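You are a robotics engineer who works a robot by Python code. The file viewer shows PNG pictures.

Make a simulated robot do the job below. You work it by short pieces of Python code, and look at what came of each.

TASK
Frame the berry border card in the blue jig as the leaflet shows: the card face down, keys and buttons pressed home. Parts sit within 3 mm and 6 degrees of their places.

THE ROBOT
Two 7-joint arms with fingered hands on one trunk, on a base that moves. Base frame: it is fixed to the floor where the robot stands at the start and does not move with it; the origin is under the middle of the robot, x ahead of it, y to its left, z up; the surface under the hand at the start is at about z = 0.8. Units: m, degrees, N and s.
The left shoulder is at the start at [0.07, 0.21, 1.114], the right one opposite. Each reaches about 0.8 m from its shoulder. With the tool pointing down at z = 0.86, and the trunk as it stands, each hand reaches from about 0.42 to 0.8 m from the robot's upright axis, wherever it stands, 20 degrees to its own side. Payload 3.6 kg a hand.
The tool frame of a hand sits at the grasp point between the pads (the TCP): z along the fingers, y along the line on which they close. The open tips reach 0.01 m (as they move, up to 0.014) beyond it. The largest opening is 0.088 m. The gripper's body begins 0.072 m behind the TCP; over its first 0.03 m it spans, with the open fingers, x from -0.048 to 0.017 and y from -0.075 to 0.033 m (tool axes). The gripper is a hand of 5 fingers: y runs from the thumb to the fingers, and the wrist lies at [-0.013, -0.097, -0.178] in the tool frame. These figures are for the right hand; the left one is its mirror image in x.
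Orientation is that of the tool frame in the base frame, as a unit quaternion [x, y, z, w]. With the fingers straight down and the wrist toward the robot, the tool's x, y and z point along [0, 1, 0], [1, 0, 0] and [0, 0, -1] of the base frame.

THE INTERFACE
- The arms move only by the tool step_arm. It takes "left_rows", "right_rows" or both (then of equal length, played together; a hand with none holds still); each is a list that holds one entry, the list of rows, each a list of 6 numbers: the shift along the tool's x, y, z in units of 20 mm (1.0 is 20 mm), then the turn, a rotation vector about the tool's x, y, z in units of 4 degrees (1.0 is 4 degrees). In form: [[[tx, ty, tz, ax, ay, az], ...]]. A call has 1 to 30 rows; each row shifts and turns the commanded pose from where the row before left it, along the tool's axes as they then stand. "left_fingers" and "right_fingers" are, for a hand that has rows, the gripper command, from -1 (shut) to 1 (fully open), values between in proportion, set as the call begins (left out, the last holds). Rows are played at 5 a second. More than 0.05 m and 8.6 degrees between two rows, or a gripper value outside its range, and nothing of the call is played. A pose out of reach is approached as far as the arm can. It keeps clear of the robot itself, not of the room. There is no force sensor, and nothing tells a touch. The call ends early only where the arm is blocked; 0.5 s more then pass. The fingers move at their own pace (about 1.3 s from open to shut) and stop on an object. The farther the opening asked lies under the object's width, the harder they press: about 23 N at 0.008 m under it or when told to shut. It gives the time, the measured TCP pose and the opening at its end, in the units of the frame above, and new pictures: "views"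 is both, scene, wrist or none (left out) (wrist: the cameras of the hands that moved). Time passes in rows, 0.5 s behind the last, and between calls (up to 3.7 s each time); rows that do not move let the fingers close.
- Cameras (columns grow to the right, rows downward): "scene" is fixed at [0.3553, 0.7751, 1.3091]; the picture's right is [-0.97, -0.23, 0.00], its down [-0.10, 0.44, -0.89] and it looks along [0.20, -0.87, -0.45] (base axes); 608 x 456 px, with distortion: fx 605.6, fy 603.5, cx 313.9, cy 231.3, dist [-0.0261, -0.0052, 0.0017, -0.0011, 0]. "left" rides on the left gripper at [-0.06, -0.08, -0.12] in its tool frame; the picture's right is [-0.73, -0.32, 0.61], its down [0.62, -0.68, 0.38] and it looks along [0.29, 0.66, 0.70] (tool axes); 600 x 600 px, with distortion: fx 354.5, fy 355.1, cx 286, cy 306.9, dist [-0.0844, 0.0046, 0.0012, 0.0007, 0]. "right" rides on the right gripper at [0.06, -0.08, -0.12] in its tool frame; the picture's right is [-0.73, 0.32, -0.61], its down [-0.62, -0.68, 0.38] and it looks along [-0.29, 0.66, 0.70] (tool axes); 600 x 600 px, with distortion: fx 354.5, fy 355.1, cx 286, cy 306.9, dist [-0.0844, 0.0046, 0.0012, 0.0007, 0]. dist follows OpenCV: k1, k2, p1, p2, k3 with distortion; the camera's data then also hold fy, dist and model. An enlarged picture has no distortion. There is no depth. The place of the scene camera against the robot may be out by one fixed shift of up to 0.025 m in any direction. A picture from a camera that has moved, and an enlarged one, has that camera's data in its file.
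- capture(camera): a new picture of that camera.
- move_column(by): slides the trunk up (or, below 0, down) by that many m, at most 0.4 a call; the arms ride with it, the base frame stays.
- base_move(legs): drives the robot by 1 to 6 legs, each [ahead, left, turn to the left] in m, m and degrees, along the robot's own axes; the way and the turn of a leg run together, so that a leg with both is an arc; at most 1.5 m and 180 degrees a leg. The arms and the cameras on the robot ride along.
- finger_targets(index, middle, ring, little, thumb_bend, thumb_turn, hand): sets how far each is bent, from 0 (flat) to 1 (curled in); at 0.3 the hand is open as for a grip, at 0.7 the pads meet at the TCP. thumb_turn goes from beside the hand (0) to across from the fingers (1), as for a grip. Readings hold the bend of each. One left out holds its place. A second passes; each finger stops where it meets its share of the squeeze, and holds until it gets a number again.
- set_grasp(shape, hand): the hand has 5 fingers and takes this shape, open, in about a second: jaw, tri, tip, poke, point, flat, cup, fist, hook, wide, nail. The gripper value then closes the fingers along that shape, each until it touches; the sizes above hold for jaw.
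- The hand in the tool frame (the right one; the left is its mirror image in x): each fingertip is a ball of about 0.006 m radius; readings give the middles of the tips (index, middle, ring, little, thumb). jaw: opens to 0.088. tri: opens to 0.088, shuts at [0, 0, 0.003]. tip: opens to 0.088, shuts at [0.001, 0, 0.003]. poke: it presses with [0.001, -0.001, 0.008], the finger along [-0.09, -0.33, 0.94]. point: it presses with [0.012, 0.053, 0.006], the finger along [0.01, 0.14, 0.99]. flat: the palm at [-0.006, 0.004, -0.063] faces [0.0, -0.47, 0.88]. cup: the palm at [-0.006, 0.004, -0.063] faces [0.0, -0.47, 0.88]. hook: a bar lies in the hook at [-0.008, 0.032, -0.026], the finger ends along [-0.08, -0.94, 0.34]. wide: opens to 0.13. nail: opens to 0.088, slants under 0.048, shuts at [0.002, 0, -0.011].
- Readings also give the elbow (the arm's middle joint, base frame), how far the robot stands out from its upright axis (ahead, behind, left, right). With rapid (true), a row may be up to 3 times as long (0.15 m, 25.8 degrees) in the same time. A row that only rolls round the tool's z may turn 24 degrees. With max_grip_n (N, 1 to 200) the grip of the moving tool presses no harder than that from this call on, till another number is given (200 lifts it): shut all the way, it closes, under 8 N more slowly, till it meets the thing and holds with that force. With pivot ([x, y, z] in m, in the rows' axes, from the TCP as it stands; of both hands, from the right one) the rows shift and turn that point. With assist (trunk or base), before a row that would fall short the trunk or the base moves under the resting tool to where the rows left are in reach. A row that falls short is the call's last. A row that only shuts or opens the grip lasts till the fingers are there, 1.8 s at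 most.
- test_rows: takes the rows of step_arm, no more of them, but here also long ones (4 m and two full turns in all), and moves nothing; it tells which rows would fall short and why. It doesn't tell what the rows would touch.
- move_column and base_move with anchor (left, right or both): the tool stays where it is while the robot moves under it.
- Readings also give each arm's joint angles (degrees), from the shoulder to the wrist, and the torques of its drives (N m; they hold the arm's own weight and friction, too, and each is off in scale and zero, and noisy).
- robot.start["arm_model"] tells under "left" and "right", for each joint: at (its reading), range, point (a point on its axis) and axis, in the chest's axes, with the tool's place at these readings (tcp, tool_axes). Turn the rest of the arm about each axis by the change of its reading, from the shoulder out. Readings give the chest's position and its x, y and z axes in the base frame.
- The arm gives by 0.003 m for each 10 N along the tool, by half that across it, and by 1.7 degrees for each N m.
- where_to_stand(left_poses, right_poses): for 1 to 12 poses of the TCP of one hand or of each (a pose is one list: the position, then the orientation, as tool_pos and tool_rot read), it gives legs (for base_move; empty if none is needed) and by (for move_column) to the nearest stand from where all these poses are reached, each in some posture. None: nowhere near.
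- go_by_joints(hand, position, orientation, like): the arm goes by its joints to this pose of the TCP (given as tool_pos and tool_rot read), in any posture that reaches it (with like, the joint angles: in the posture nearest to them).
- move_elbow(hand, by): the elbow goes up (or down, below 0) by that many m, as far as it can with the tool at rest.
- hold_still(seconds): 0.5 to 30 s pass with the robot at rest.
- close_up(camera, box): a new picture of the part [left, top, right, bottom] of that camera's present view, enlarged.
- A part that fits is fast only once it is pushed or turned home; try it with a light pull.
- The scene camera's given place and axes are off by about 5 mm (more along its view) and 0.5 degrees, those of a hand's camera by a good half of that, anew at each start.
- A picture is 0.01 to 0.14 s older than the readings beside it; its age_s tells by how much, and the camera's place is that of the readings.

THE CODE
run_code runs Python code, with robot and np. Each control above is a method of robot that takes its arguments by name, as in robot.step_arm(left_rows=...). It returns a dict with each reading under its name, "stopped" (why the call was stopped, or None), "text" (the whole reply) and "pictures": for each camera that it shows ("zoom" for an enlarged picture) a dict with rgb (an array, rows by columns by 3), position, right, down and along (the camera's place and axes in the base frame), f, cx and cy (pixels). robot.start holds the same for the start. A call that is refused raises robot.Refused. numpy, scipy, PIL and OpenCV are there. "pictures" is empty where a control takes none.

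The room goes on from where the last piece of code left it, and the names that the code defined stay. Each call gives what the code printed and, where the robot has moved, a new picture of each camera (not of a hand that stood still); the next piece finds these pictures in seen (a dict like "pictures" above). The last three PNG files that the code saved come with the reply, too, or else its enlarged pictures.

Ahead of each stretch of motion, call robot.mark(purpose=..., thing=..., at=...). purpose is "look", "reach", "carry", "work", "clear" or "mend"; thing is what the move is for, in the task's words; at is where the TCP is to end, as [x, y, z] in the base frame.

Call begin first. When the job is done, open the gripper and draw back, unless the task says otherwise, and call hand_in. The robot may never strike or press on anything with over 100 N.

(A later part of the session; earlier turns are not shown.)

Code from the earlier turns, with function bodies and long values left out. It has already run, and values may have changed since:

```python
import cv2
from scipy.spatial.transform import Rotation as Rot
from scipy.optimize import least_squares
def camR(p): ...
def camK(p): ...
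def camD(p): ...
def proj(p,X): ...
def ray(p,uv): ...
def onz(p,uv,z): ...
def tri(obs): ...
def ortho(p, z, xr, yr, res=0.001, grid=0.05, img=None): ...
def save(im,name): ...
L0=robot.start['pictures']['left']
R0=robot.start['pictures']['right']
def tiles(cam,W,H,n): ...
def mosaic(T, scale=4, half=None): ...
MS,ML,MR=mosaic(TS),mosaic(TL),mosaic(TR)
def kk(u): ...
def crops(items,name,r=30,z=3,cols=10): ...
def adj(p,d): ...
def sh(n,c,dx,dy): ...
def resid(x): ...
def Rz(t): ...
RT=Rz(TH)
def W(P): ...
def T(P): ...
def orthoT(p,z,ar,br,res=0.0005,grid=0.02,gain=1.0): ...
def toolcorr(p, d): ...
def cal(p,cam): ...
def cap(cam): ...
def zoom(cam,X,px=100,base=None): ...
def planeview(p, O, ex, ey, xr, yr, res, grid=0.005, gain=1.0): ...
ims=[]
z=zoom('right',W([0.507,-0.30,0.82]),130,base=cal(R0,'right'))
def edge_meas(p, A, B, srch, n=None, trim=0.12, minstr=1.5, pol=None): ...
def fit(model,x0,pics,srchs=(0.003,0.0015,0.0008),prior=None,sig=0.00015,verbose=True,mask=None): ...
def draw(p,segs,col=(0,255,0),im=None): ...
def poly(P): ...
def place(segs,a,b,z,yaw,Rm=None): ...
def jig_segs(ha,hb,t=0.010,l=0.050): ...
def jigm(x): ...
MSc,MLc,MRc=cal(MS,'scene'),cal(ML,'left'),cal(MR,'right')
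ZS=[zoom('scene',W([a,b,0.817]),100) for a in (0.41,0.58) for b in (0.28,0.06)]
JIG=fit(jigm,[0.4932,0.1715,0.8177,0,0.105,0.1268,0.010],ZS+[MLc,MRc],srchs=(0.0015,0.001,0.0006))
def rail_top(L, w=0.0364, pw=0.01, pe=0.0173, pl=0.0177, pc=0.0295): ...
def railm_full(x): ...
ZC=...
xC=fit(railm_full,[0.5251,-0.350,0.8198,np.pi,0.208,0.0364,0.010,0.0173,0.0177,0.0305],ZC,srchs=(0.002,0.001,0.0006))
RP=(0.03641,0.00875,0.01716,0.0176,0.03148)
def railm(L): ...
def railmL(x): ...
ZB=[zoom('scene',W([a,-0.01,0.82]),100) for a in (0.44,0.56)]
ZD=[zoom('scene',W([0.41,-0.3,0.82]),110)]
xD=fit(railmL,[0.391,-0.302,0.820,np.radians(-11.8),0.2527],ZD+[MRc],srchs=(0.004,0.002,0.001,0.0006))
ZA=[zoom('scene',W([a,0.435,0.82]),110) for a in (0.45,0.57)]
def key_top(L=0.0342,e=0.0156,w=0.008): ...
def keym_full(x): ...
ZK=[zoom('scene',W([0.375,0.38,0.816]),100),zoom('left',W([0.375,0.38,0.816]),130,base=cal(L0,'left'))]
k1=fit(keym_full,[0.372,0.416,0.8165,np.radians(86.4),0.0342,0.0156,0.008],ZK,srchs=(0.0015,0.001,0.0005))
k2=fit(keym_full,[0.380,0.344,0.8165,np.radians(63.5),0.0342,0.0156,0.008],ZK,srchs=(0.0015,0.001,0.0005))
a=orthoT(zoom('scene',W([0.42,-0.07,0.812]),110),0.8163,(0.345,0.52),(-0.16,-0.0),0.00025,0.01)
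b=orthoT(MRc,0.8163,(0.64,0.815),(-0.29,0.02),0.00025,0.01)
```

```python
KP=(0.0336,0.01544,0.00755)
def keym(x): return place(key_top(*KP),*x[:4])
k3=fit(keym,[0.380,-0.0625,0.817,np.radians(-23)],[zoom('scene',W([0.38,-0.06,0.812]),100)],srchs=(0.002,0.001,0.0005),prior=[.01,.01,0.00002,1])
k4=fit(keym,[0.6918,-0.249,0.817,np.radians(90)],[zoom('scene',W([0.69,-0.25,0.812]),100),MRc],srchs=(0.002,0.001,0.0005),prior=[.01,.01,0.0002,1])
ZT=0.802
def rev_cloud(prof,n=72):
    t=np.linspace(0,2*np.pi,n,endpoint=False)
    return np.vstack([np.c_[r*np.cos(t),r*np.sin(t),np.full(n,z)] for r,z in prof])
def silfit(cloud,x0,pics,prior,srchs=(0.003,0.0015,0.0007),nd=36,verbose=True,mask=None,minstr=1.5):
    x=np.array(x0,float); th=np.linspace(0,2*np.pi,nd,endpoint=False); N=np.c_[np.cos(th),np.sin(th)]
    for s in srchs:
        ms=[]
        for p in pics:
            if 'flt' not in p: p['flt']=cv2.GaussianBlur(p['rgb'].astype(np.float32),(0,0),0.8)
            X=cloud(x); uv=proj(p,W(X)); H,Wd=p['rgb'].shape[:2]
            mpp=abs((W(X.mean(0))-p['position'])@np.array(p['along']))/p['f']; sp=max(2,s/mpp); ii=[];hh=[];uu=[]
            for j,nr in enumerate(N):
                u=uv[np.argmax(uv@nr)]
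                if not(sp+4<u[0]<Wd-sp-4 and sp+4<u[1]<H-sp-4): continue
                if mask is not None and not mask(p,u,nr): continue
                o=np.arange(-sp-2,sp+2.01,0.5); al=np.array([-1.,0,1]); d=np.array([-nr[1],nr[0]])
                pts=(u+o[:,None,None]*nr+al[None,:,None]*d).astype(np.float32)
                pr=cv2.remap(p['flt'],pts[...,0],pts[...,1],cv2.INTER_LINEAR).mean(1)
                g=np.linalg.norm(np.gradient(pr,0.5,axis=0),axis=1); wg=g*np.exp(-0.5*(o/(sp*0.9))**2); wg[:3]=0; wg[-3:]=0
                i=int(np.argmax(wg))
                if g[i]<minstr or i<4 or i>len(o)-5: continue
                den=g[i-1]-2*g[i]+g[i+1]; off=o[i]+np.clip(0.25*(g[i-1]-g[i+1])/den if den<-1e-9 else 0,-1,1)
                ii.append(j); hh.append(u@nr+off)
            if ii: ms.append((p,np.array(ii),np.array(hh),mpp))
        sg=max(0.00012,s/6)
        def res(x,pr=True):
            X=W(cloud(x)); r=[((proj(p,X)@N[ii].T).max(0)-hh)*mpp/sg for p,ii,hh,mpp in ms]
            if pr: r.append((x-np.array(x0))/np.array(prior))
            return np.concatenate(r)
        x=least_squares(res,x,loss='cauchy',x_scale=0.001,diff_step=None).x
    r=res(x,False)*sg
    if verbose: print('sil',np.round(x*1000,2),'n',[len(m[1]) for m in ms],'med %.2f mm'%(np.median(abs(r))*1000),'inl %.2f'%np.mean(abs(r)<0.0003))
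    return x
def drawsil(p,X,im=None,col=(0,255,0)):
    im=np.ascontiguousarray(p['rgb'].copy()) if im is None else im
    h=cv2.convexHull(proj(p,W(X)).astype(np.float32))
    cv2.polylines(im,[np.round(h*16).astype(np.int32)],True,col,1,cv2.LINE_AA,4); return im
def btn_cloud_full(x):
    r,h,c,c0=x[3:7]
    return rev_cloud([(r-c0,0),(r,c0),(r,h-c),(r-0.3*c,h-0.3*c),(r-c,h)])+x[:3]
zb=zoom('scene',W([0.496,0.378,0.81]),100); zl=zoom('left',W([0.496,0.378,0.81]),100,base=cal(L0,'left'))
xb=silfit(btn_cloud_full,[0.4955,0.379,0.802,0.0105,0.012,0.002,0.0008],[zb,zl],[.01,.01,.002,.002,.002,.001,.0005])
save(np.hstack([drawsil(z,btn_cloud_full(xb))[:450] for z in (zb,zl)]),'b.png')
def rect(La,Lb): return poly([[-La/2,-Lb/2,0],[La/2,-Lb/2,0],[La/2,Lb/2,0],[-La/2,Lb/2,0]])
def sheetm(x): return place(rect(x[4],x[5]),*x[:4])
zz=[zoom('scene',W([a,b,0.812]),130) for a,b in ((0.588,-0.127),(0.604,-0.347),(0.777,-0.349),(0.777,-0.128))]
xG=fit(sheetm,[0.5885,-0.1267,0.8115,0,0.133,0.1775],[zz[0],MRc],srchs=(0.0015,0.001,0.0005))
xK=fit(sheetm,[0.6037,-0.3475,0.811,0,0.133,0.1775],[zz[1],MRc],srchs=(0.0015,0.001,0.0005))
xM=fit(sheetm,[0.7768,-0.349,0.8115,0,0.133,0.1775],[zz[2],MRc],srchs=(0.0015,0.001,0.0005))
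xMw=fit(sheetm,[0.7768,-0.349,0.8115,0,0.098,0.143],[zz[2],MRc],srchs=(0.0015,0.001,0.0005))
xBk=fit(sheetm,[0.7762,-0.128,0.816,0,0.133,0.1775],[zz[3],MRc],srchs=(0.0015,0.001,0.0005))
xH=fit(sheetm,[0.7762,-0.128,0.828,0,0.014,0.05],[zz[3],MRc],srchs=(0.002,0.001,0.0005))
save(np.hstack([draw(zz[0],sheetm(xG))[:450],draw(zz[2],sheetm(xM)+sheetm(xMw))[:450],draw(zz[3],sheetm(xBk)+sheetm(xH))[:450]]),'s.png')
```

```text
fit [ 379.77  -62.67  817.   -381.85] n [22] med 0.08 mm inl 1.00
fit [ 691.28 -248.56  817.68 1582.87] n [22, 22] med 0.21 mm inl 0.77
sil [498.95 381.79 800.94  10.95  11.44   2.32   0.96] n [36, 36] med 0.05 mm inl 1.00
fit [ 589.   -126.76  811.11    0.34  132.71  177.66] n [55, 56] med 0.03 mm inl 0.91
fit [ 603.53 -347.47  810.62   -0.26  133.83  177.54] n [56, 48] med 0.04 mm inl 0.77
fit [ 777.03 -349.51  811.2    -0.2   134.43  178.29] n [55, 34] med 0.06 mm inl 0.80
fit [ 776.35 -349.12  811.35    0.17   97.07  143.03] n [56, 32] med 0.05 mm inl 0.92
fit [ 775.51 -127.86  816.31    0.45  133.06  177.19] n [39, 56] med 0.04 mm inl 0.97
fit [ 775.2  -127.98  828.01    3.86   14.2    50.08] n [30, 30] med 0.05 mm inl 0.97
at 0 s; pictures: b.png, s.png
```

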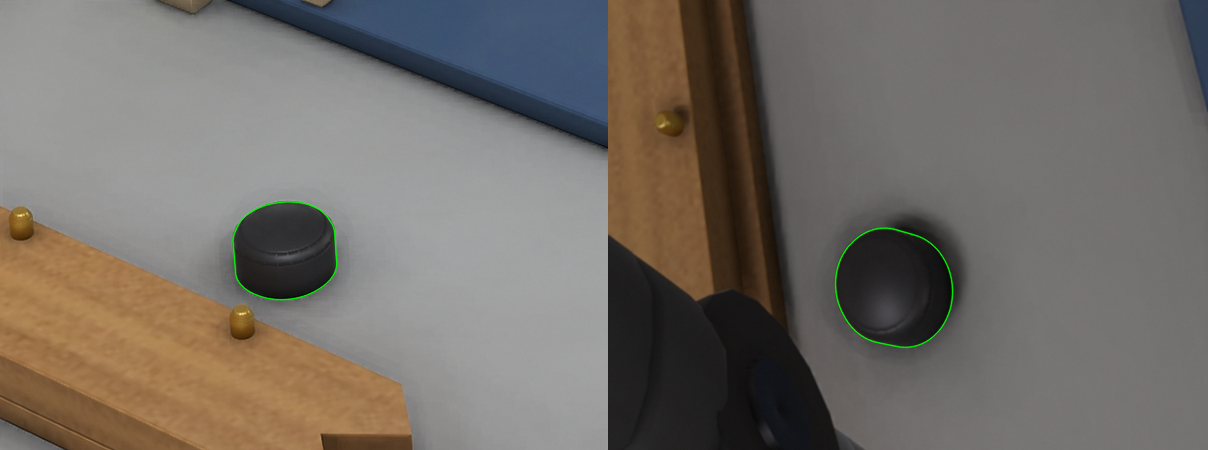

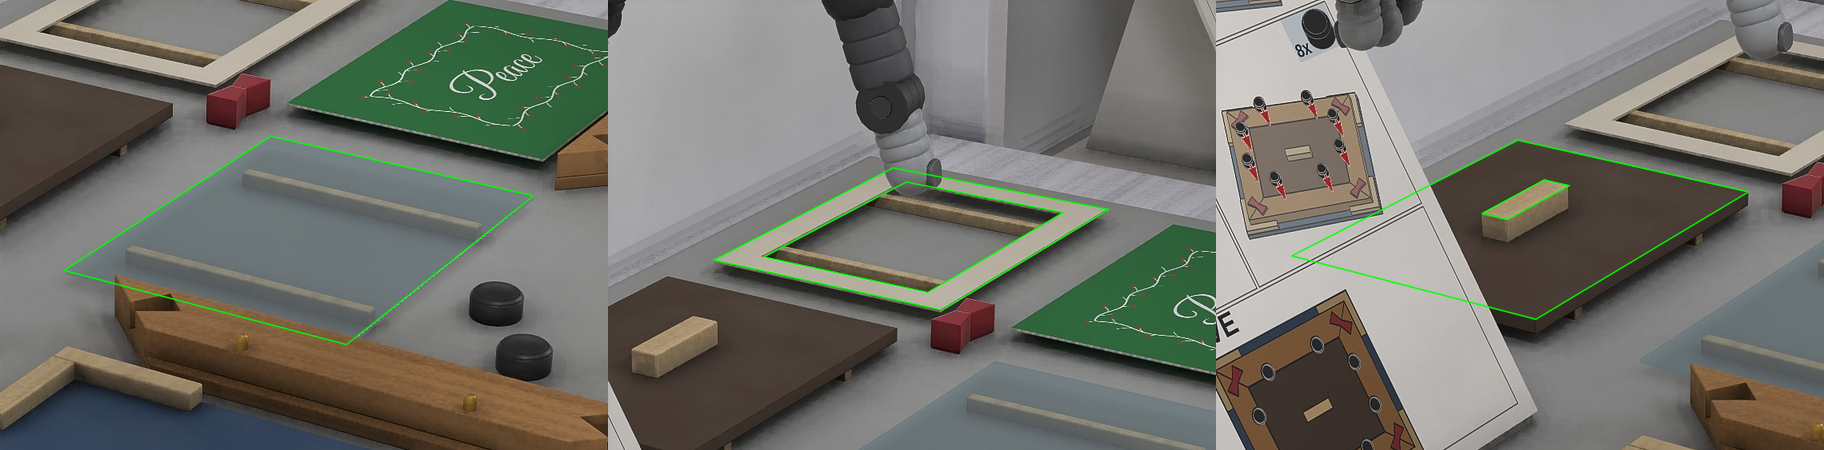

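```python
BP=(0.01095,0.0114,0.0023,0.00096)
def btnm(x): return btn_cloud_full(np.r_[x[:3],BP])
BT={}
for n,(a,b) in dict(b1=(0.499,0.382),b2=(0.633,0.425),b3=(0.631,0.324),b4=(0.637,0.229),b5=(0.491,-0.112),b6=(0.460,-0.072),b7=(0.418,-0.104)).items():
    z=zoom('scene',W([a,b,0.808]),100)
    BT[n]=silfit(btnm,[a,b,0.801],[z],[.02,.02,.00002],srchs=(0.006,0.004,0.002,0.0007))
BT['b8']=silfit(btnm,[0.741,-0.008,0.801],[zoom('right',W([0.74,-0.008,0.808]),100,base=cal(R0,'right'))],[.02,.02,.00002],srchs=(0.004,0.002,0.0007))
AM=robot.start['arm_model']
def rotm(ax,t):
    K=np.array([[0,-ax[2],ax[1]],[ax[2],0,-ax[0]],[-ax[1],ax[0],0]]); return np.eye(3)+np.sin(t)*K+(1-np.cos(t))*K@K
ARM={h:dict(at=np.radians(AM[h]['at']),lo=np.radians(np.array(AM[h]['range'])[:,0]),hi=np.radians(np.array(AM[h]['range'])[:,1]),pt=np.array(AM[h]['point']),ax=np.array(AM[h]['axis'])/np.linalg.norm(AM[h]['axis'],axis=1,keepdims=True),tcp=np.array(AM[h]['tcp']),R=Rot.from_matrix(np.array(AM[h]['tool_axes']).T).as_matrix()) for h in ('left','right')}
def fk(h,q,full=False):
    A=ARM[h]; Rm=np.eye(3); t=np.zeros(3); pts=[];axs=[]
    for i in range(7):
        pts.append(Rm@A['pt'][i]+t); axs.append(Rm@A['ax'][i])
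        Ri=rotm(A['ax'][i],q[i]-A['at'][i]); t=Rm@(A['pt'][i]-Ri@A['pt'][i])+t; Rm=Rm@Ri
    p=Rm@A['tcp']+t; Rt=Rm@A['R']
    return (p,Rt,np.array(pts),np.array(axs)) if full else (p,Rt)
def ik(h,p,Rt,q0,it=60,mg=np.radians(2)):
    A=ARM[h]; q=np.array(q0,float)
    for k in range(it):
        pc,Rc,pts,axs=fk(h,q,True)
        e=np.r_[p-pc,0.2*Rot.from_matrix(Rt@Rc.T).as_rotvec()]
        if np.linalg.norm(e)<1e-5: break
        J=np.vstack([np.cross(axs,pc-pts).T,0.2*axs.T])
        for _ in range(3):
            dq=J.T@np.linalg.solve(J@J.T+1e-4*np.eye(6),e)
            bad=((q<=A['lo']+mg+1e-6)&(dq<0))|((q>=A['hi']-mg-1e-6)&(dq>0))
            if not bad.any(): break
            J[:,bad]=0
        m=np.abs(dq).max(); dq*=min(1,0.3/m) if m>0 else 1
        q=np.clip(q+dq,A['lo']+mg,A['hi']-mg)
    return q,np.linalg.norm(e)
RD=np.array([[0,1,0],[1,0,0],[0,0,-1.]]).T
def ori(yaw=0,pitch=0,roll=0):
    # table axes; yaw: heading of tool y; pitch>0: fingers swing toward +y (ahead); roll>0: fingers swing toward tool +x
    return Rz(np.radians(yaw))@RD@Rot.from_euler('x',-pitch,degrees=True).as_matrix()@Rot.from_euler('y',roll,degrees=True).as_matrix()
rng=np.random.default_rng(0)
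def best_ik(h,P,Rt,stand,n=10,q0=None):
    # stand=(a,b,heading deg in table axes, chest z)
    Rb=Rz(np.radians(stand[2])); p=Rb.T@(np.array(P)-np.array([stand[0],stand[1],stand[3]])); Rr=Rb.T@Rt
    A=ARM[h]; best=None
    for k in range(n):
        s=np.radians([40,50,-30,80,60,-40,20])+rng.normal(0,0.7,7) if (q0 is None or k>0) else q0
        q,e=ik(h,p,Rr,np.clip(s,A['lo']+0.05,A['hi']-0.05))
        mg=np.degrees(np.minimum(q-A['lo'],A['hi']-q).min())
        sc=(-e*1e4 if e>2e-4 else 0)+min(mg,30)
        if best is None or sc>best[0]: best=(sc,q,e,mg)
    pc,Rc,pts,axs=fk(h,best[1],True)
    return best[1],best[2],best[3],Rb@pts[3]+np.array([stand[0],stand[1],stand[3]])
print(ori(0,30)[:,2], ori(0,0,30)[:,2])
tests=[('left','A pick',(0.508,0.434,0.82),ori(-90)),('left','A pick+',(0.508,0.434,0.82),ori(90)),('left','A place',(0.493,0.28,0.828),ori(-90)),
('left','B pick',(0.4985,-0.01,0.82),ori(-90)),('left','B place',(0.579,0.171,0.828),ori(0)),
('right','B pick',(0.4985,-0.01,0.82),ori(90)),('right','B pick-',(0.4985,-0.01,0.82),ori(-90)),('right','B place',(0.579,0.171,0.828),ori(0)),
('right','C pick',(0.507,-0.35,0.82),ori(0)),('right','C pick180',(0.507,-0.35,0.82),ori(180)),('right','C place-',(0.493,0.063,0.828),ori(-90)),('right','C place+',(0.493,0.063,0.828),ori(90)),
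('right','D pick',(0.409,-0.303,0.82),ori(-11.7)),('right','D place',(0.407,0.171,0.828),ori(0)),
('right','key4',(0.691,-0.249,0.82),ori(0)),('left','b2',(0.633,0.425,0.815),ori(0))]
for stand in ((0,0,19.2,1.114),(0,0.03,0,1.114),(0,0.03,0,1.2)):
    print(stand)
    for h,n,P,Rt in tests:
        q,e,mg,el=best_ik(h,P,Rt,stand); print('  ',h,n,'err %.1f mg %.0f'%(e*1000,mg),np.round(np.degrees(q)),np.round(el,2))
```

```text
sil [498.88 381.85 801.  ] n [36] med 0.04 mm inl 1.00
sil [637.94 428.59 801.  ] n [35] med 0.07 mm inl 0.97
sil [635.65 326.09 801.  ] n [36] med 0.06 mm inl 1.00
sil [642.21 232.17 801.  ] n [36] med 0.06 mm inl 0.92
sil [ 492.24 -112.81  801.  ] n [36] med 0.09 mm inl 0.92
sil [461.84 -73.38 801.  ] n [36] med 0.09 mm inl 0.92
sil [ 419.15 -104.78  801.  ] n [36] med 0.08 mm inl 0.97
sil [741.48  -6.41 801.  ] n [36] med 0.11 mm inl 0.92
[ 0.5    0.    -0.866] [ 0.     0.5   -0.866]
(0, 0, 19.2, 1.114)
   left A pick err 20.0 mg 2 [  91.   19. -145.   29.   -5.   79.   60.] [0.24 0.4  1.09]
   left A pick+ err 0.0 mg 3 [  97.   21. -128.   69.   76.  -78.  124.] [0.24 0.4  1.13]
   left A place err 0.0 mg 19 [  95.   22. -126.   61.  -26.   62.   83.] [0.24 0.41 1.12]
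   left B pick err 0.0 mg 19 [ 72.  -4. -84.  60. 100. -62. -53.] [0.28 0.27 1.02]
   left B place err 0.0 mg 29 [  86.   14. -104.   78.   56.  -52.   62.] [0.27 0.36 1.08]
   right B pick err 0.0 mg 27 [ 57.  59. -70. 107.  90. -54. -31.] [ 0.36 -0.36  1.02]
   right B pick- err 4.8 mg 2 [ 111.    9. -145.   92.  113.  -79.  170.] [ 0.42 -0.11  1.2 ]
   right B place err 0.0 mg 13 [  94.   11. -116.   80.   58.  -68.  102.] [ 0.43 -0.11  1.12]
   right C pick err 0.0 mg 25 [ 52. 107. -84. 119.  45. -32.  62.] [ 0.19 -0.48  1.15]
   right C pick180 err 0.0 mg 2 [103.  13. 132.  74.  31.  79. -40.] [ 0.44 -0.16  1.16]
   right C place- err 4.8 mg 2 [ 111.   -3. -145.   82.  -58.   79.  -11.] [ 0.4  -0.05  1.2 ]
   right C place+ err 0.0 mg 40 [  86.   48. -104.  104.   95.  -38.  -21.] [ 0.41 -0.3   1.09]
   right D pick err 4.3 mg 2 [-43.  33.  40. 142.  31. -79.  36.] [ 0.05 -0.4   0.92]
   right D place err 0.0 mg 6 [ 107.   -1. -126.  109.   65.  -75.  137.] [ 0.4  -0.05  1.19]
   right key4 err 0.0 mg 30 [ 60.  69. -71.  84.  55. -51.  45.] [ 0.34 -0.4   1.05]
   left b2 err 0.0 mg 25 [ 73.  14. -67.  27.  74. -47. -12.] [0.26 0.37 1.04]
(0, 0.03, 0, 1.114)
   left A pick err 0.0 mg 6 [  87.   59. -111.   59.  140.  -75. -105.] [0.25 0.49 1.1 ]
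   left A pick+ err 0.0 mg 3 [ 110.   47. -142.   93.   74.  -78.  138.] [0.29 0.45 1.17]
   left A place err 0.0 mg 20 [ 81.  59. -97.  88. 123. -61. -75.] [0.25 0.49 1.08]
   left B pick err 0.0 mg 25 [ 70.  22. -82.  84.  92. -56. -35.] [0.35 0.33 1.02]
   left B place err 0.0 mg 25 [  92.   38. -112.   99.   48.  -56.   80.] [0.33 0.41 1.11]
   right B pick err 0.0 mg 39 [  88.   33. -108.   90.  117.  -42.  -49.] [ 0.34 -0.32  1.1 ]
   right B pick- err 0.0 mg 2 [ 109.  -13. -144.   75.  117.  -79.  158.] [ 0.35 -0.09  1.19]
   right B place err 0.0 mg 12 [  87.  -11. -109.   61.   58.  -65.   86.] [ 0.36 -0.1   1.09]
   right C pick err 0.0 mg 27 [ 26.  72. -36. 106.  53. -54.  33.] [ 0.14 -0.47  1.03]
   right C pick180 err 21.5 mg 2 [103.  -1. 145.  62.  23.  79. -30.] [ 0.37 -0.19  1.16]
   right C place- err 14.8 mg 2 [ 109.  -21. -143.   68.  123.  -79.  158.] [ 0.34 -0.05  1.18]
   right C place+ err 0.0 mg 28 [  96.   20. -119.   87.  126.  -33.  -46.] [ 0.37 -0.26  1.13]
   right D pick err 0.0 mg 11 [-10.  75.  -9. 133.  34. -67.  63.] [ 0.08 -0.47  1.03]
   right D place err 0.0 mg 5 [ 100.  -12. -118.  100.   59.  -76.  122.] [ 0.36 -0.09  1.15]
   right key4 err 0.0 mg 30 [ 69.  37. -74.  61.  58. -51.  28.] [ 0.32 -0.34  1.03]
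   left b2 err 0.0 mg 37 [ 69.  56. -80.  70.  69. -44.  20.] [0.25 0.48 1.05]
(0, 0.03, 0, 1.2)
   left A pick err 0.0 mg 12 [  83.   48. -134.   45.  -15.   69.   58.] [0.29 0.45 1.15]
   left A pick+ err 0.0 mg 5 [  91.   46. -131.   84.   66.  -76.  141.] [0.3  0.45 1.18]
   left A place err 0.0 mg 22 [ 62.  54. -84.  79. 116. -59. -81.] [0.25 0.47 1.11]
   left B pick err 0.0 mg 32 [ 63.  19. -86.  75.  92. -49. -44.] [0.34 0.31 1.07]
   left B place err 0.0 mg 26 [  73.   36. -102.   91.   36.  -55.   78.] [0.32 0.4  1.12]
   right B pick err 0.0 mg 31 [ 62.  31. -85.  81.  97. -50. -52.] [ 0.32 -0.31  1.07]
   right B pick- err 0.0 mg 2 [  93.  -13. -143.   65.  107.  -79.  161.] [ 0.36 -0.09  1.19]
   right B place err 0.0 mg 10 [ 63. -13. -86.  49.  28. -66.  74.] [ 0.33 -0.08  1.07]
   right C pick err 0.0 mg 32 [ 13.  60. -27.  98.  43. -49.  27.] [ 0.13 -0.44  1.05]
   right C pick180 err 28.2 mg 2 [  91.   33. -145.   54.  -48.   79.    4.] [ 0.34 -0.33  1.18]
   right C place- err 14.9 mg 2 [  93.  -21. -143.   58.  112.  -79.  160.] [ 0.35 -0.05  1.19]
   right C place+ err 0.0 mg 37 [  79.   19. -110.   78.  -67.   35.  133.] [ 0.36 -0.25  1.13]
   right D pick err 0.0 mg 21 [ -9.  65. -20. 123.  21. -59.  62.] [ 0.07 -0.45  1.06]
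   right D place err 0.0 mg 5 [  84.  -13. -122.   92.   46.  -76.  122.] [ 0.36 -0.09  1.16]
   right key4 err 0.0 mg 38 [ 59.  30. -66.  48.  52. -43.  22.] [ 0.31 -0.31  1.07]
   left b2 err 0.0 mg 42 [ 53.  48. -65.  59.  63. -39.  13.] [0.26 0.45 1.08]
at 0 s; pictures: 102_zoom.png, 103_zoom.png, 104_zoom.png
```

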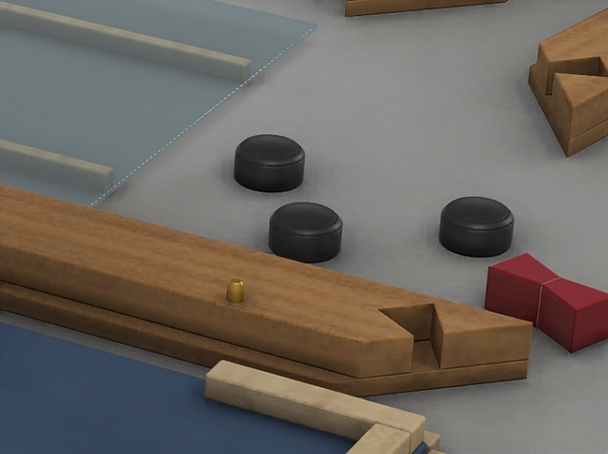

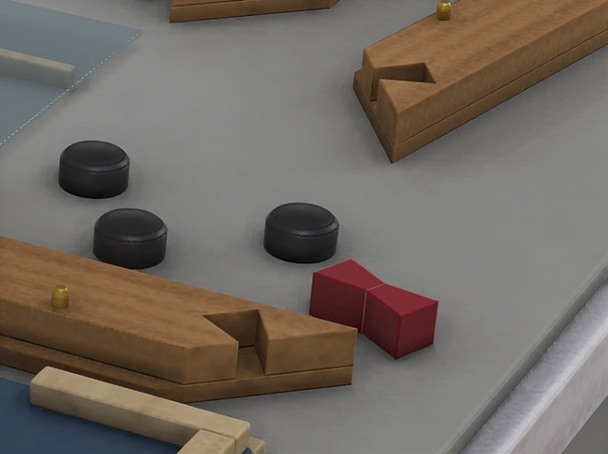

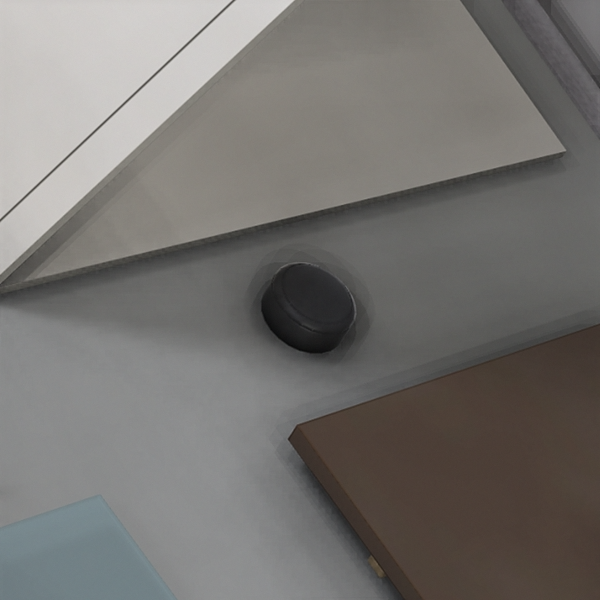

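```python
Z0={}
for h in ARM:
    p,Rt,pts,axs=fk(h,np.zeros(7),True); Z0[h]=(p,Rt,pts,axs)
    print(h,p,'\n',np.c_[pts,axs],'\n',Rt)
```

```text
left [ 0.0397  0.198  -0.7983] 
 [[ 0.0678  0.1433  0.0002  0.     -1.      0.0009]
 [ 0.0678  0.2113  0.0002  1.     -0.      0.0019]
 [ 0.0679  0.2112 -0.0919 -0.002   0.0009  1.    ]
 [ 0.0974  0.211  -0.3065 -0.0001 -1.      0.0008]
 [ 0.0684  0.2109 -0.3998 -0.0021  0.0008  1.    ]
 [ 0.0689  0.2107 -0.5978 -0.0001 -1.      0.0008]
 [ 0.0691  0.2106 -0.6529 -0.0021  0.0008  1.    ]] 
 [[ 0.0001  0.7999 -0.6001]
 [ 1.     -0.0006 -0.0006]
 [-0.0008 -0.6001 -0.7999]]
right [ 0.0397 -0.1973 -0.7979] 
 [[ 0.0678 -0.1414  0.0004  0.     -1.      0.0009]
 [ 0.0678 -0.2093  0.0005 -1.      0.     -0.0019]
 [ 0.068  -0.2093 -0.0915  0.002  -0.0009 -1.    ]
 [ 0.0975 -0.2096 -0.3062 -0.     -1.      0.0008]
 [ 0.0686 -0.2096 -0.3994  0.0019 -0.0008 -1.    ]
 [ 0.069  -0.2097 -0.5975  0.     -1.      0.0007]
 [ 0.0691 -0.2098 -0.6525  0.0019 -0.0007 -1.    ]] 
 [[-0.0001  0.7998 -0.6003]
 [ 1.     -0.0004 -0.0006]
 [-0.0007 -0.6003 -0.7998]]
at 0 s; pictures: none, as the robot has not moved
```

```python
UA=np.array([0.0295,0,-0.3066]); FA=np.array([-0.0286,0,-0.2913])
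RT0=np.array([[0,0.8,-0.6],[1,0,0],[0,-0.6,-0.8]])
Q4=np.radians(np.linspace(12,150,400)); D4=np.array([np.linalg.norm(UA+rotm([0,-1,0],t)@FA) for t in Q4])
LO=np.array([-66,-23,-147,2,-164,-81,-172.]); HI=np.array([170,147,147,144,164,81,172.])
PS=np.radians(np.arange(0,360,5.))
def aik(h,P,Rt,stand):
    s=1 if h=='left' else -1
    Rb=Rz(np.radians(stand[2])); o=np.array([stand[0],stand[1],stand[3]]); p=Rb.T@(np.array(P)-o); Rr=Rb.T@Rt
    Rh=Rr@RT0.T; wc=p-Rh@np.array([-0.0292,-s*0.0125,-0.2004]); S=np.array([0.0678,s*0.2103,0]); v=wc-S; d=np.linalg.norm(v)
    if d>D4[0] or d<D4[-1]: return None
    q4=np.interp(-d,-D4,Q4); R4=rotm([0,-1,0],q4); v0=(UA+R4@FA)/d; n=v/d
    ax=np.cross(v0,n); R0_=rotm(ax/np.linalg.norm(ax),np.arccos(np.clip(v0@n,-1,1)))
    Ru=Rot.from_rotvec(PS[:,None]*n).as_matrix()@R0_
    e=Rot.from_matrix(Ru).as_euler('YXZ',degrees=True); e2=np.c_[e[:,0]+180,180-e[:,1],e[:,2]+180]
    Rw=np.transpose(Ru@R4,(0,2,1))@Rh; w=Rot.from_matrix(Rw).as_euler('ZYZ',degrees=True); w2=np.c_[w[:,0]+180,-w[:,1],w[:,2]+180]
    wr=lambda x:(x+180)%360-180
    Qs=[np.c_[wr(-a[:,0]),wr(s*a[:,1]),wr(s*a[:,2]),np.full(len(a),np.degrees(q4)),wr(s*b[:,0]),wr(-b[:,1]),wr(s*b[:,2])] for a in (e,e2) for b in (w,w2)]
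    el=(Ru@UA+S)@Rb.T+o
    return np.vstack(Qs),np.vstack([el]*4)
def margin(h,P,Rt,stand,branch=-1,full=False):
    r=aik(h,P,Rt,stand)
    if r is None: return (-99,None,None) if full else -99
    Q,el=r; m=np.minimum(Q-LO,HI-Q); m[:,3]=np.minimum(Q[:,3]-15,HI[3]-Q[:,3]); m=m.min(1)
    if branch: m=np.where(Q[:,5]*branch>=-5,m,-90)
    m=np.where((Q[:,2]<30)&(el[:,2]>0.91),m,-90)
    i=np.argmax(m); return (m[i],Q[i],el[i]) if full else m[i]
import warnings; warnings.filterwarnings('ignore')
tests=[('left','Apk',(0.508,0.434,0.82),ori(-90)),('left','Apl',(0.493,0.28,0.828),ori(-90)),
('left','Bpk',(0.4985,-0.01,0.82),ori(-90)),('left','Bpl',(0.579,0.171,0.828),ori(0)),
('left','CpkL',(0.507,-0.35,0.82),ori(0)),('left','CplL',(0.493,0.063,0.828),ori(-90)),
('right','CpkR',(0.507,-0.35,0.82),ori(0)),('right','CplR',(0.493,0.063,0.828),ori(-90)),('right','Cpk180',(0.507,-0.35,0.82),ori(180)),('right','Cpl90',(0.493,0.063,0.828),ori(90)),
('right','C>lft',(0.493,0.28,0.828),ori(90)),('left','Apk90',(0.508,0.434,0.82),ori(90)),
('right','Dpk',(0.409,-0.303,0.82),ori(-11.7)),('right','Dpl',(0.407,0.171,0.828),ori(0)),
('right','key4',(0.691,-0.249,0.82),ori(0)),('left','b2',(0.638,0.428,0.815),ori(0)),('right','mat',(0.718,-0.349,0.815),ori(0)),('right','back',(0.775,-0.128,0.825),ori(0))]
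print(' '*24,' '.join('%6s'%t[1] for t in tests))
for hd in (19.2,0,-19):
  for b in (-0.25,-0.12,0,0.1,0.2,0.32):
    for zc in (1.114,1.2):
        print('%-24s'%str((b,hd,zc)),' '.join('%6d'%margin(h,P,Rt,(0,b,hd,zc)) for h,n,P,Rt in tests))
```

```text
Apk    Apl    Bpk    Bpl   CpkL   CplL   CpkR   CplR Cpk180  Cpl90  C>lft  Apk90    Dpk    Dpl   key4     b2    mat   back
(-0.25, 19.2, 1.114)        -99    -99     19     42      1     12     11    -99      2     24    -99    -99      0    -99     26    -99     32    -99
(-0.25, 19.2, 1.2)          -99    -99     21     35      0     13     17    -99      5     19    -99    -99      3    -99     33    -99     39    -99
(-0.12, 19.2, 1.114)        -99      0     28     38    -99     24     14    -12      5     41    -99     14     -5      4     32    -99     39     28
(-0.12, 19.2, 1.2)          -99    -99     29     43    -99     26     23    -99      2     44    -99     18      4      5     37    -99     46      1
(0, 19.2, 1.114)            -99     16     19     33    -99     29     24      0      0     39     31      7      0     13     36    -99     45     37
(0, 19.2, 1.2)              -99     18     15     33    -99     26     33      1     -2     45     27     12     11     11     45    -99     37     25
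(0.1, 19.2, 1.114)            7     24      1     22    -99     16     36     -1      0     33     41      6     13      9     44     31     27     38
(0.1, 19.2, 1.2)            -99     26    -99     20    -99     12     46     -3     -5     42     44      8     23      5     49      9    -99     23
(0.2, 19.2, 1.114)           18     30    -99      6    -99     -3     37     -1    -99     34     41      4     23      1     41     32    -99     26
(0.2, 19.2, 1.2)             19     28    -99      2    -99    -99     37     -4    -99     42     44      4     35      3     27     22    -99    -99
(0.32, 19.2, 1.114)          26     16    -99    -99    -99    -99     19      6    -99     29     33     -2     30    -99    -99     17    -99    -99
(0.32, 19.2, 1.2)            27     11    -99    -99    -99    -99    -99      0    -99     33     42     -2     44      4    -99      9    -99    -99
(-0.25, 0, 1.114)           -99    -99     27     42     17     21     19    -99     -7    -99    -99     21      9    -99     24    -99     29    -99
(-0.25, 0, 1.2)             -99    -99     30     51     17     23     22    -99     -7    -99    -99    -99      8    -99      7    -99      4    -99
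(-0.12, 0, 1.114)           -99     11     36     34      0     30     26    -99     -6     20    -99      9      6    -11     34    -99     34    -99
(-0.12, 0, 1.2)             -99     13     37     41     -5     35     30    -99     -5     16    -99     17      9    -14     34    -99     16    -99
(0, 0, 1.114)                 4     24     39     28    -99     37     34     -7    -11     39     -7      3      9      5     39     44     21    -99
(0, 0, 1.2)                   3     26     41     32    -99     40     43     -8     -9     38    -99      8     19      5     35     35    -99    -99
(0.1, 0, 1.114)              17     30     33     24    -99     39     42      2    -18     37     21      2     18     15     38     41    -99    -99
(0.1, 0, 1.2)                19     35     29     28    -99     41     55      2    -99     41     17      5     28     13     23     48    -99    -99
(0.2, 0, 1.114)              26     36     13     24    -99     29     45      3    -99     33     37      1     34     13     12     35    -99    -99
(0.2, 0, 1.2)                30     39      7     26    -99     26     51      3    -99     37     36      5     43      9    -99     42    -99    -99
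(0.32, 0, 1.114)             35     39    -99     11    -99      2     12      2    -99     26     37      2     50      6    -99     31    -99    -99
(0.32, 0, 1.2)               37     41    -99      8    -99    -99    -99      3    -99     29     41      4     55     13    -99     35    -99    -99
(-0.25, -19, 1.114)         -99    -12     30     47     13     22     26    -99    -99    -99    -99     31     15    -99    -99    -99    -99    -99
(-0.25, -19, 1.2)           -99    -99     34     39     14     25     27    -99    -99    -99    -99     23     14    -99    -99    -99    -99    -99
(-0.12, -19, 1.114)         -99     13     35     33     16     30     32    -99    -99    -99    -99     30     16    -42    -99     30    -99    -99
(-0.12, -19, 1.2)           -99     16     43     41     16     41     34    -99    -99    -99    -99     17     17    -99    -99      7    -99    -99
(0, -19, 1.114)               7     27     37     23     -6     33     37    -99    -99     12    -99     21     22     -6    -99     48    -99    -99
(0, -19, 1.2)                 9     30     46     29    -99     41     43    -99    -99      7    -99      6     27     -4    -99     52    -99    -99
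(0.1, -19, 1.114)            19     30     41     19    -99     37     43    -10    -99     27    -99     14     31      6    -99     40    -99    -99
(0.1, -19, 1.2)              23     41     46     23    -99     45     49    -12    -99     24    -99      1     37      6    -99     52    -99    -99
(0.2, -19, 1.114)            24     33     42     17    -99     42     43      1    -99     27      9      7     41     17    -99     33    -99    -99
(0.2, -19, 1.2)              34     41     41     20    -99     45     30      1    -99     29      4      0     49     17    -99     41    -99    -99
(0.32, -19, 1.114)           36     37     18     18    -99     36    -99      4    -99     18     27      0     43     21    -99     25    -99    -99
(0.32, -19, 1.2)             43     45     10     20    -99     32    -99      6    -99     20     24     -2     46     20    -99     31    -99    -99
at 0 s; pictures: none, as the robot has not moved
```

```python
ST=dict(robot.start)
def pose(h,r=None):
    r=r or ST; return T(r[h+'_tool_pos']), RT.T@Rot.from_quat(r[h+'_tool_rot']).as_matrix()
def sphere(c,r,n=400):
    i=np.arange(n)+0.5; ph=np.arccos(1-2*i/n); th=np.pi*(1+5**.5)*i
    return np.array(c)+r*np.c_[np.cos(th)*np.sin(ph),np.sin(th)*np.sin(ph),np.cos(ph)]
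def tips(h,r=None):
    r=r or ST; p,Rm=pose(h,r); return p+np.array(r[h+'_fingertips'])@Rm.T
def drawtips(z,h,im=None):
    for c in tips(h): im=drawsil(z,sphere(c,0.006),im)
    return im
zs=zoom('scene',W(tips('right')[[0,4]].mean(0)+[0,0,0.015]),120)
zr1=zoom('right',W(tips('right')[4]),150); zr2=zoom('right',W(tips('right')[1]),150)
zl1=zoom('left',W(tips('left')[4]),150); zl2=zoom('left',W(tips('left')[1]),150)
save(np.hstack([drawtips(zr1,'right'),drawtips(zr2,'right')]),'t1.png')
save(np.hstack([drawtips(zl1,'left'),drawtips(zl2,'left')]),'t2.png')
save(cv2.resize(drawtips(zs,'right'),None,fx=2,fy=2,interpolation=cv2.INTER_CUBIC),'t3.png')
for h in ('left','right'):
    c=robot.capture(camera=h)['pictures'][h]; p,Rm=pose(h)
    print(h,Rm.T@(T(c['position'])-p), '\n', (Rm.T@RT.T@camR(c).T).T)
```

```text
left [-0.0595 -0.0791 -0.1184] 
 [[-0.7263 -0.321   0.6077]
 [ 0.6225 -0.6821  0.3836]
 [ 0.2914  0.657   0.6953]]
right [ 0.0602 -0.0813 -0.1198] 
 [[-0.7246  0.3228 -0.6089]
 [-0.6252 -0.6795  0.3839]
 [-0.29    0.6588  0.6942]]
at 0 s; pictures: t1.png, t2.png, t3.png
```

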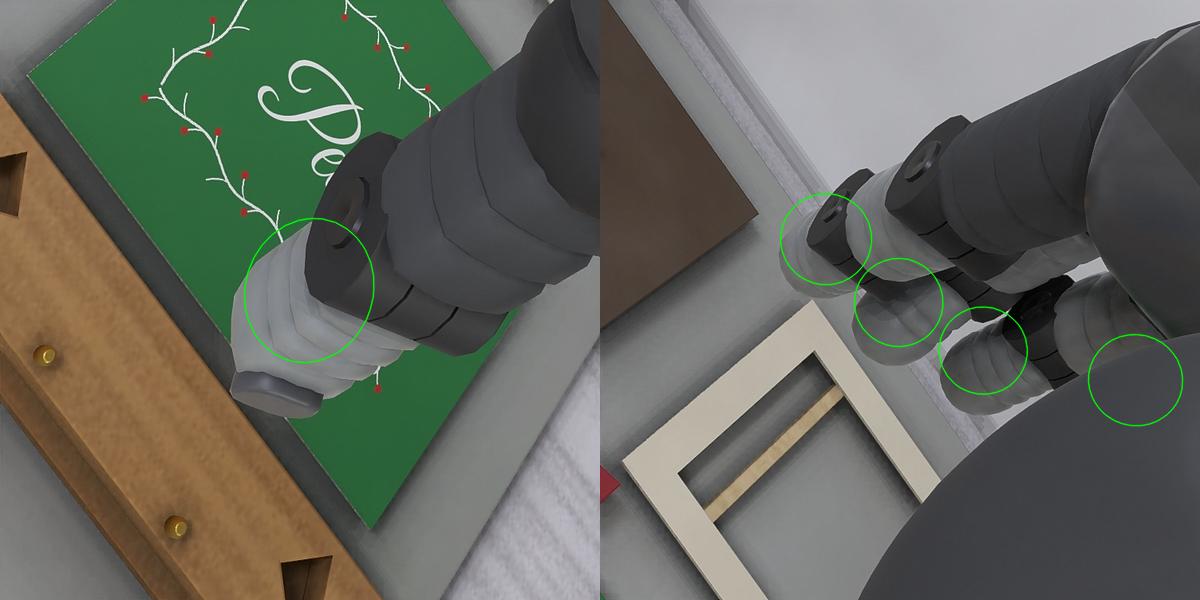

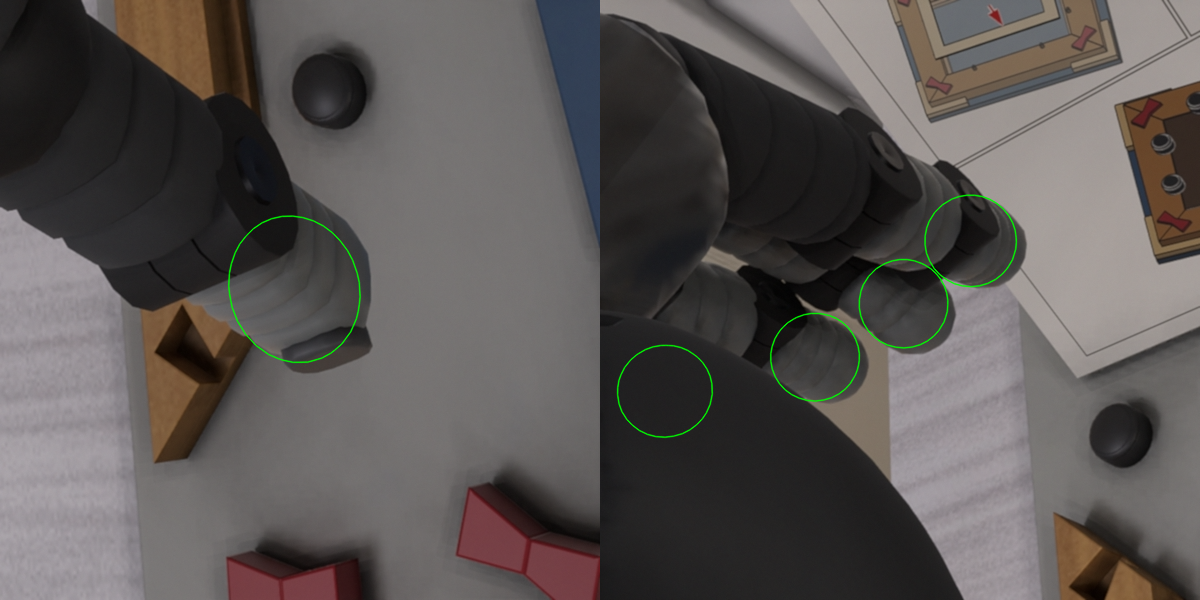

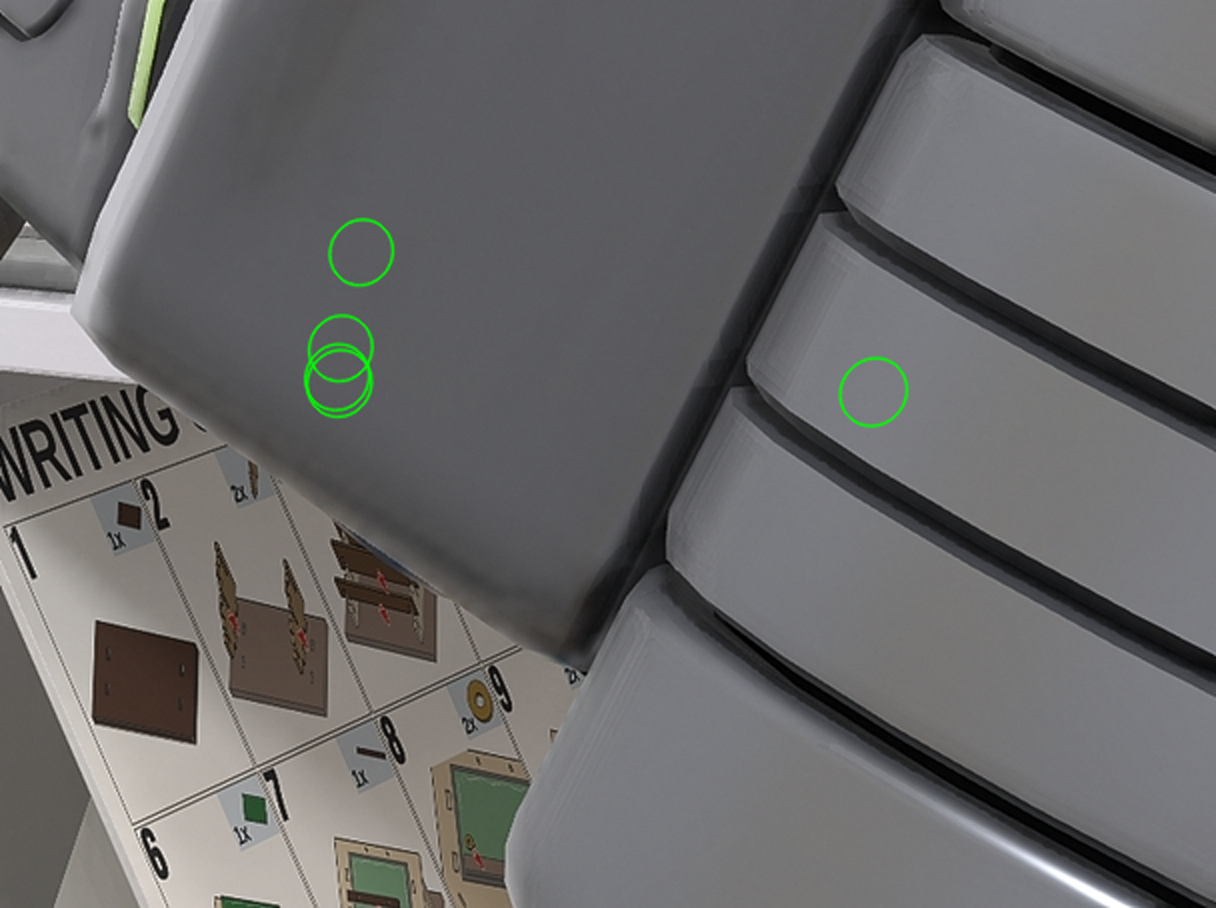

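```python
zs=zoom('scene',W(tips('left')[[0,4]].mean(0)+[0,0,0.015]),120)
save(cv2.resize(drawtips(zs,'left'),None,fx=2,fy=2,interpolation=cv2.INTER_CUBIC),'t3.png')
ML2=ML; 
print(np.array(ML['position'])-np.array(L0['position']))
```

```text
[0. 0. 0.]
at 0 s; pictures: t3.png
```

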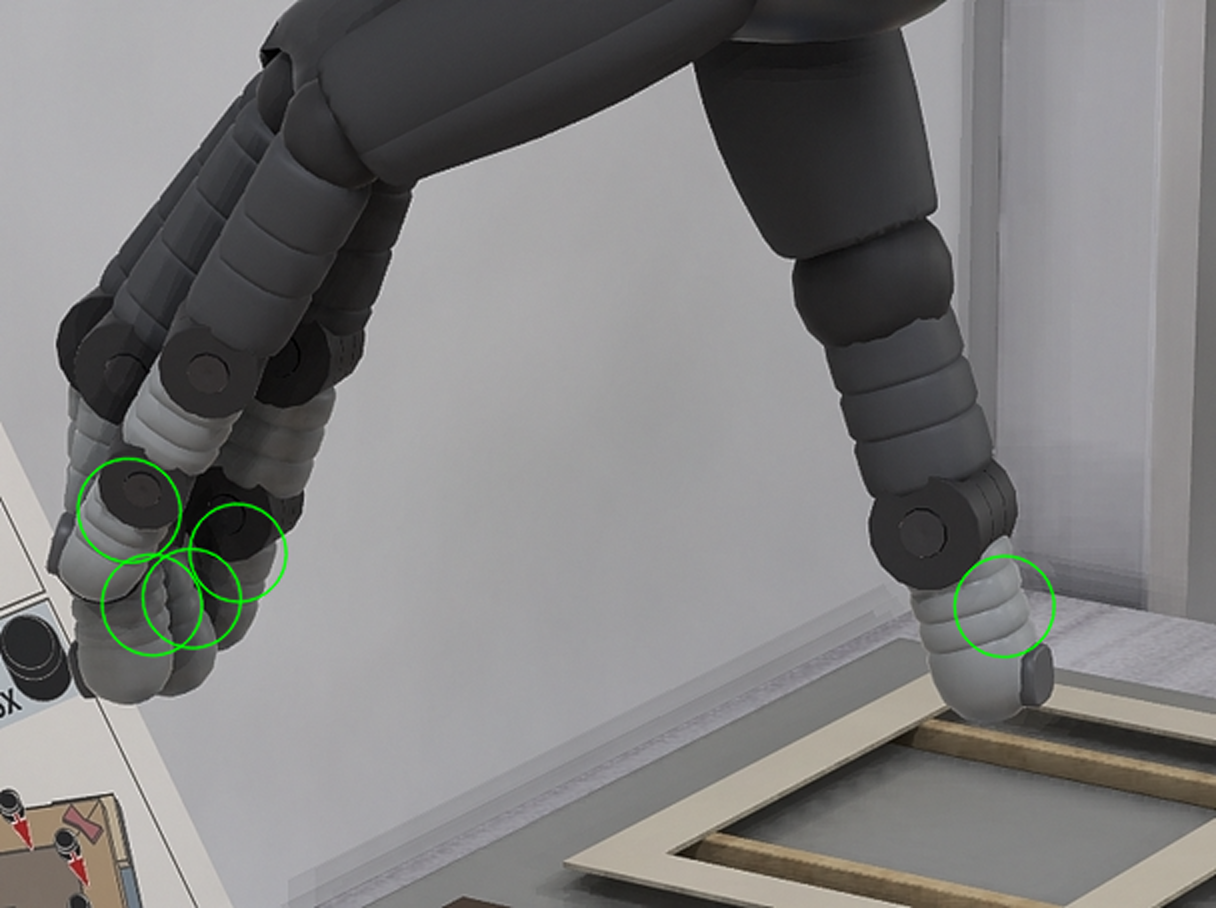

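```python
def ball_ray(p,uv0,dist,a0,a1,r0=0.006,show=None):
    # fit a ball's outline over picture directions a0..a1 (deg, 0=right, 90=down); gives pixel of the centre
    c0=T(np.array(p['position'])+ray(p,uv0)[0]*dist); d=T(ray(p,uv0)[0]); e1=np.cross(d,[0,0,1.]); e1/=np.linalg.norm(e1); e2=np.cross(d,e1)
    sp=sphere([0,0,0],1,1500)
    cl=lambda x: c0+x[0]*e1+x[1]*e2+sp*x[2]
    mk=lambda p,u,nr: (np.degrees(np.arctan2(nr[1],nr[0]))-a0)%360<=(a1-a0)
    x=silfit(cl,[0,0,r0],[p],[.01,.01,0.0001],srchs=(0.0012,0.0007,0.0004),nd=72,mask=mk)
    if show is not None: drawsil(p,cl(x),show,(255,0,0))
    return proj(p,W(c0+x[0]*e1+x[1]*e2))[0]
TIPOBS=[]
def addtip(p,h,i,uv0,a0,a1,show,r0=0.006):
    dist=np.linalg.norm(W(tips(h)[i])-p['position'])
    uv=ball_ray(p,uv0,dist,a0,a1,r0,show); TIPOBS.append((p,h,i,uv,dict(ST)))
s1=zs['rgb'].copy(); addtip(zs,'left',4,(490,334),70,190,s1,0.0063); addtip(zs,'left',2,(61,326),20,130,s1); addtip(zs,'left',3,(53,277),50,150,s1,0.0056)
s2=zr2['rgb'].copy(); addtip(zr2,'right',0,(225,254),100,210,s2); addtip(zr2,'right',1,(297,320),50,190,s2); addtip(zr2,'right',2,(385,370),50,220,s2)
s3=zl2['rgb'].copy(); addtip(zl2,'left',0,(381,243),-30,80,s3); addtip(zl2,'left',1,(311,310),-10,130,s3); addtip(zl2,'left',2,(224,357),-40,90,s3)
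s4=zr1['rgb'].copy(); addtip(zr1,'right',4,(298,332),160,220,s4,0.0063)
s5=zl1['rgb'].copy(); addtip(zl1,'left',4,(304,297),-50,20,s5,0.0063)
save(np.hstack([s1[:450,:600],s2[:450],s3[:450]]),'t1.png'); save(np.hstack([s4,s5]),'t2.png')
```

```text
sil [ 0.82 -0.41  6.83] n [23] med 0.09 mm inl 0.78
sil [0.33 0.36 5.82] n [22] med 0.03 mm inl 0.91
sil [-0.93 -0.26  5.64] n [21] med 0.04 mm inl 1.00
sil [-0.14  0.49  5.63] n [23] med 0.02 mm inl 1.00
sil [0.14 0.46 5.83] n [29] med 0.04 mm inl 1.00
sil [0.35 0.91 5.5 ] n [35] med 0.05 mm inl 0.97
sil [-0.1   0.36  5.64] n [22] med 0.02 mm inl 1.00
sil [-0.09  0.36  5.72] n [28] med 0.03 mm inl 1.00
sil [-0.56  1.01  5.27] n [26] med 0.02 mm inl 1.00
sil [-1.14  0.01  6.31] n [13] med 0.06 mm inl 1.00
sil [ 1.7  -0.1   6.32] n [14] med 0.04 mm inl 1.00
at 0 s; pictures: t1.png, t2.png
```

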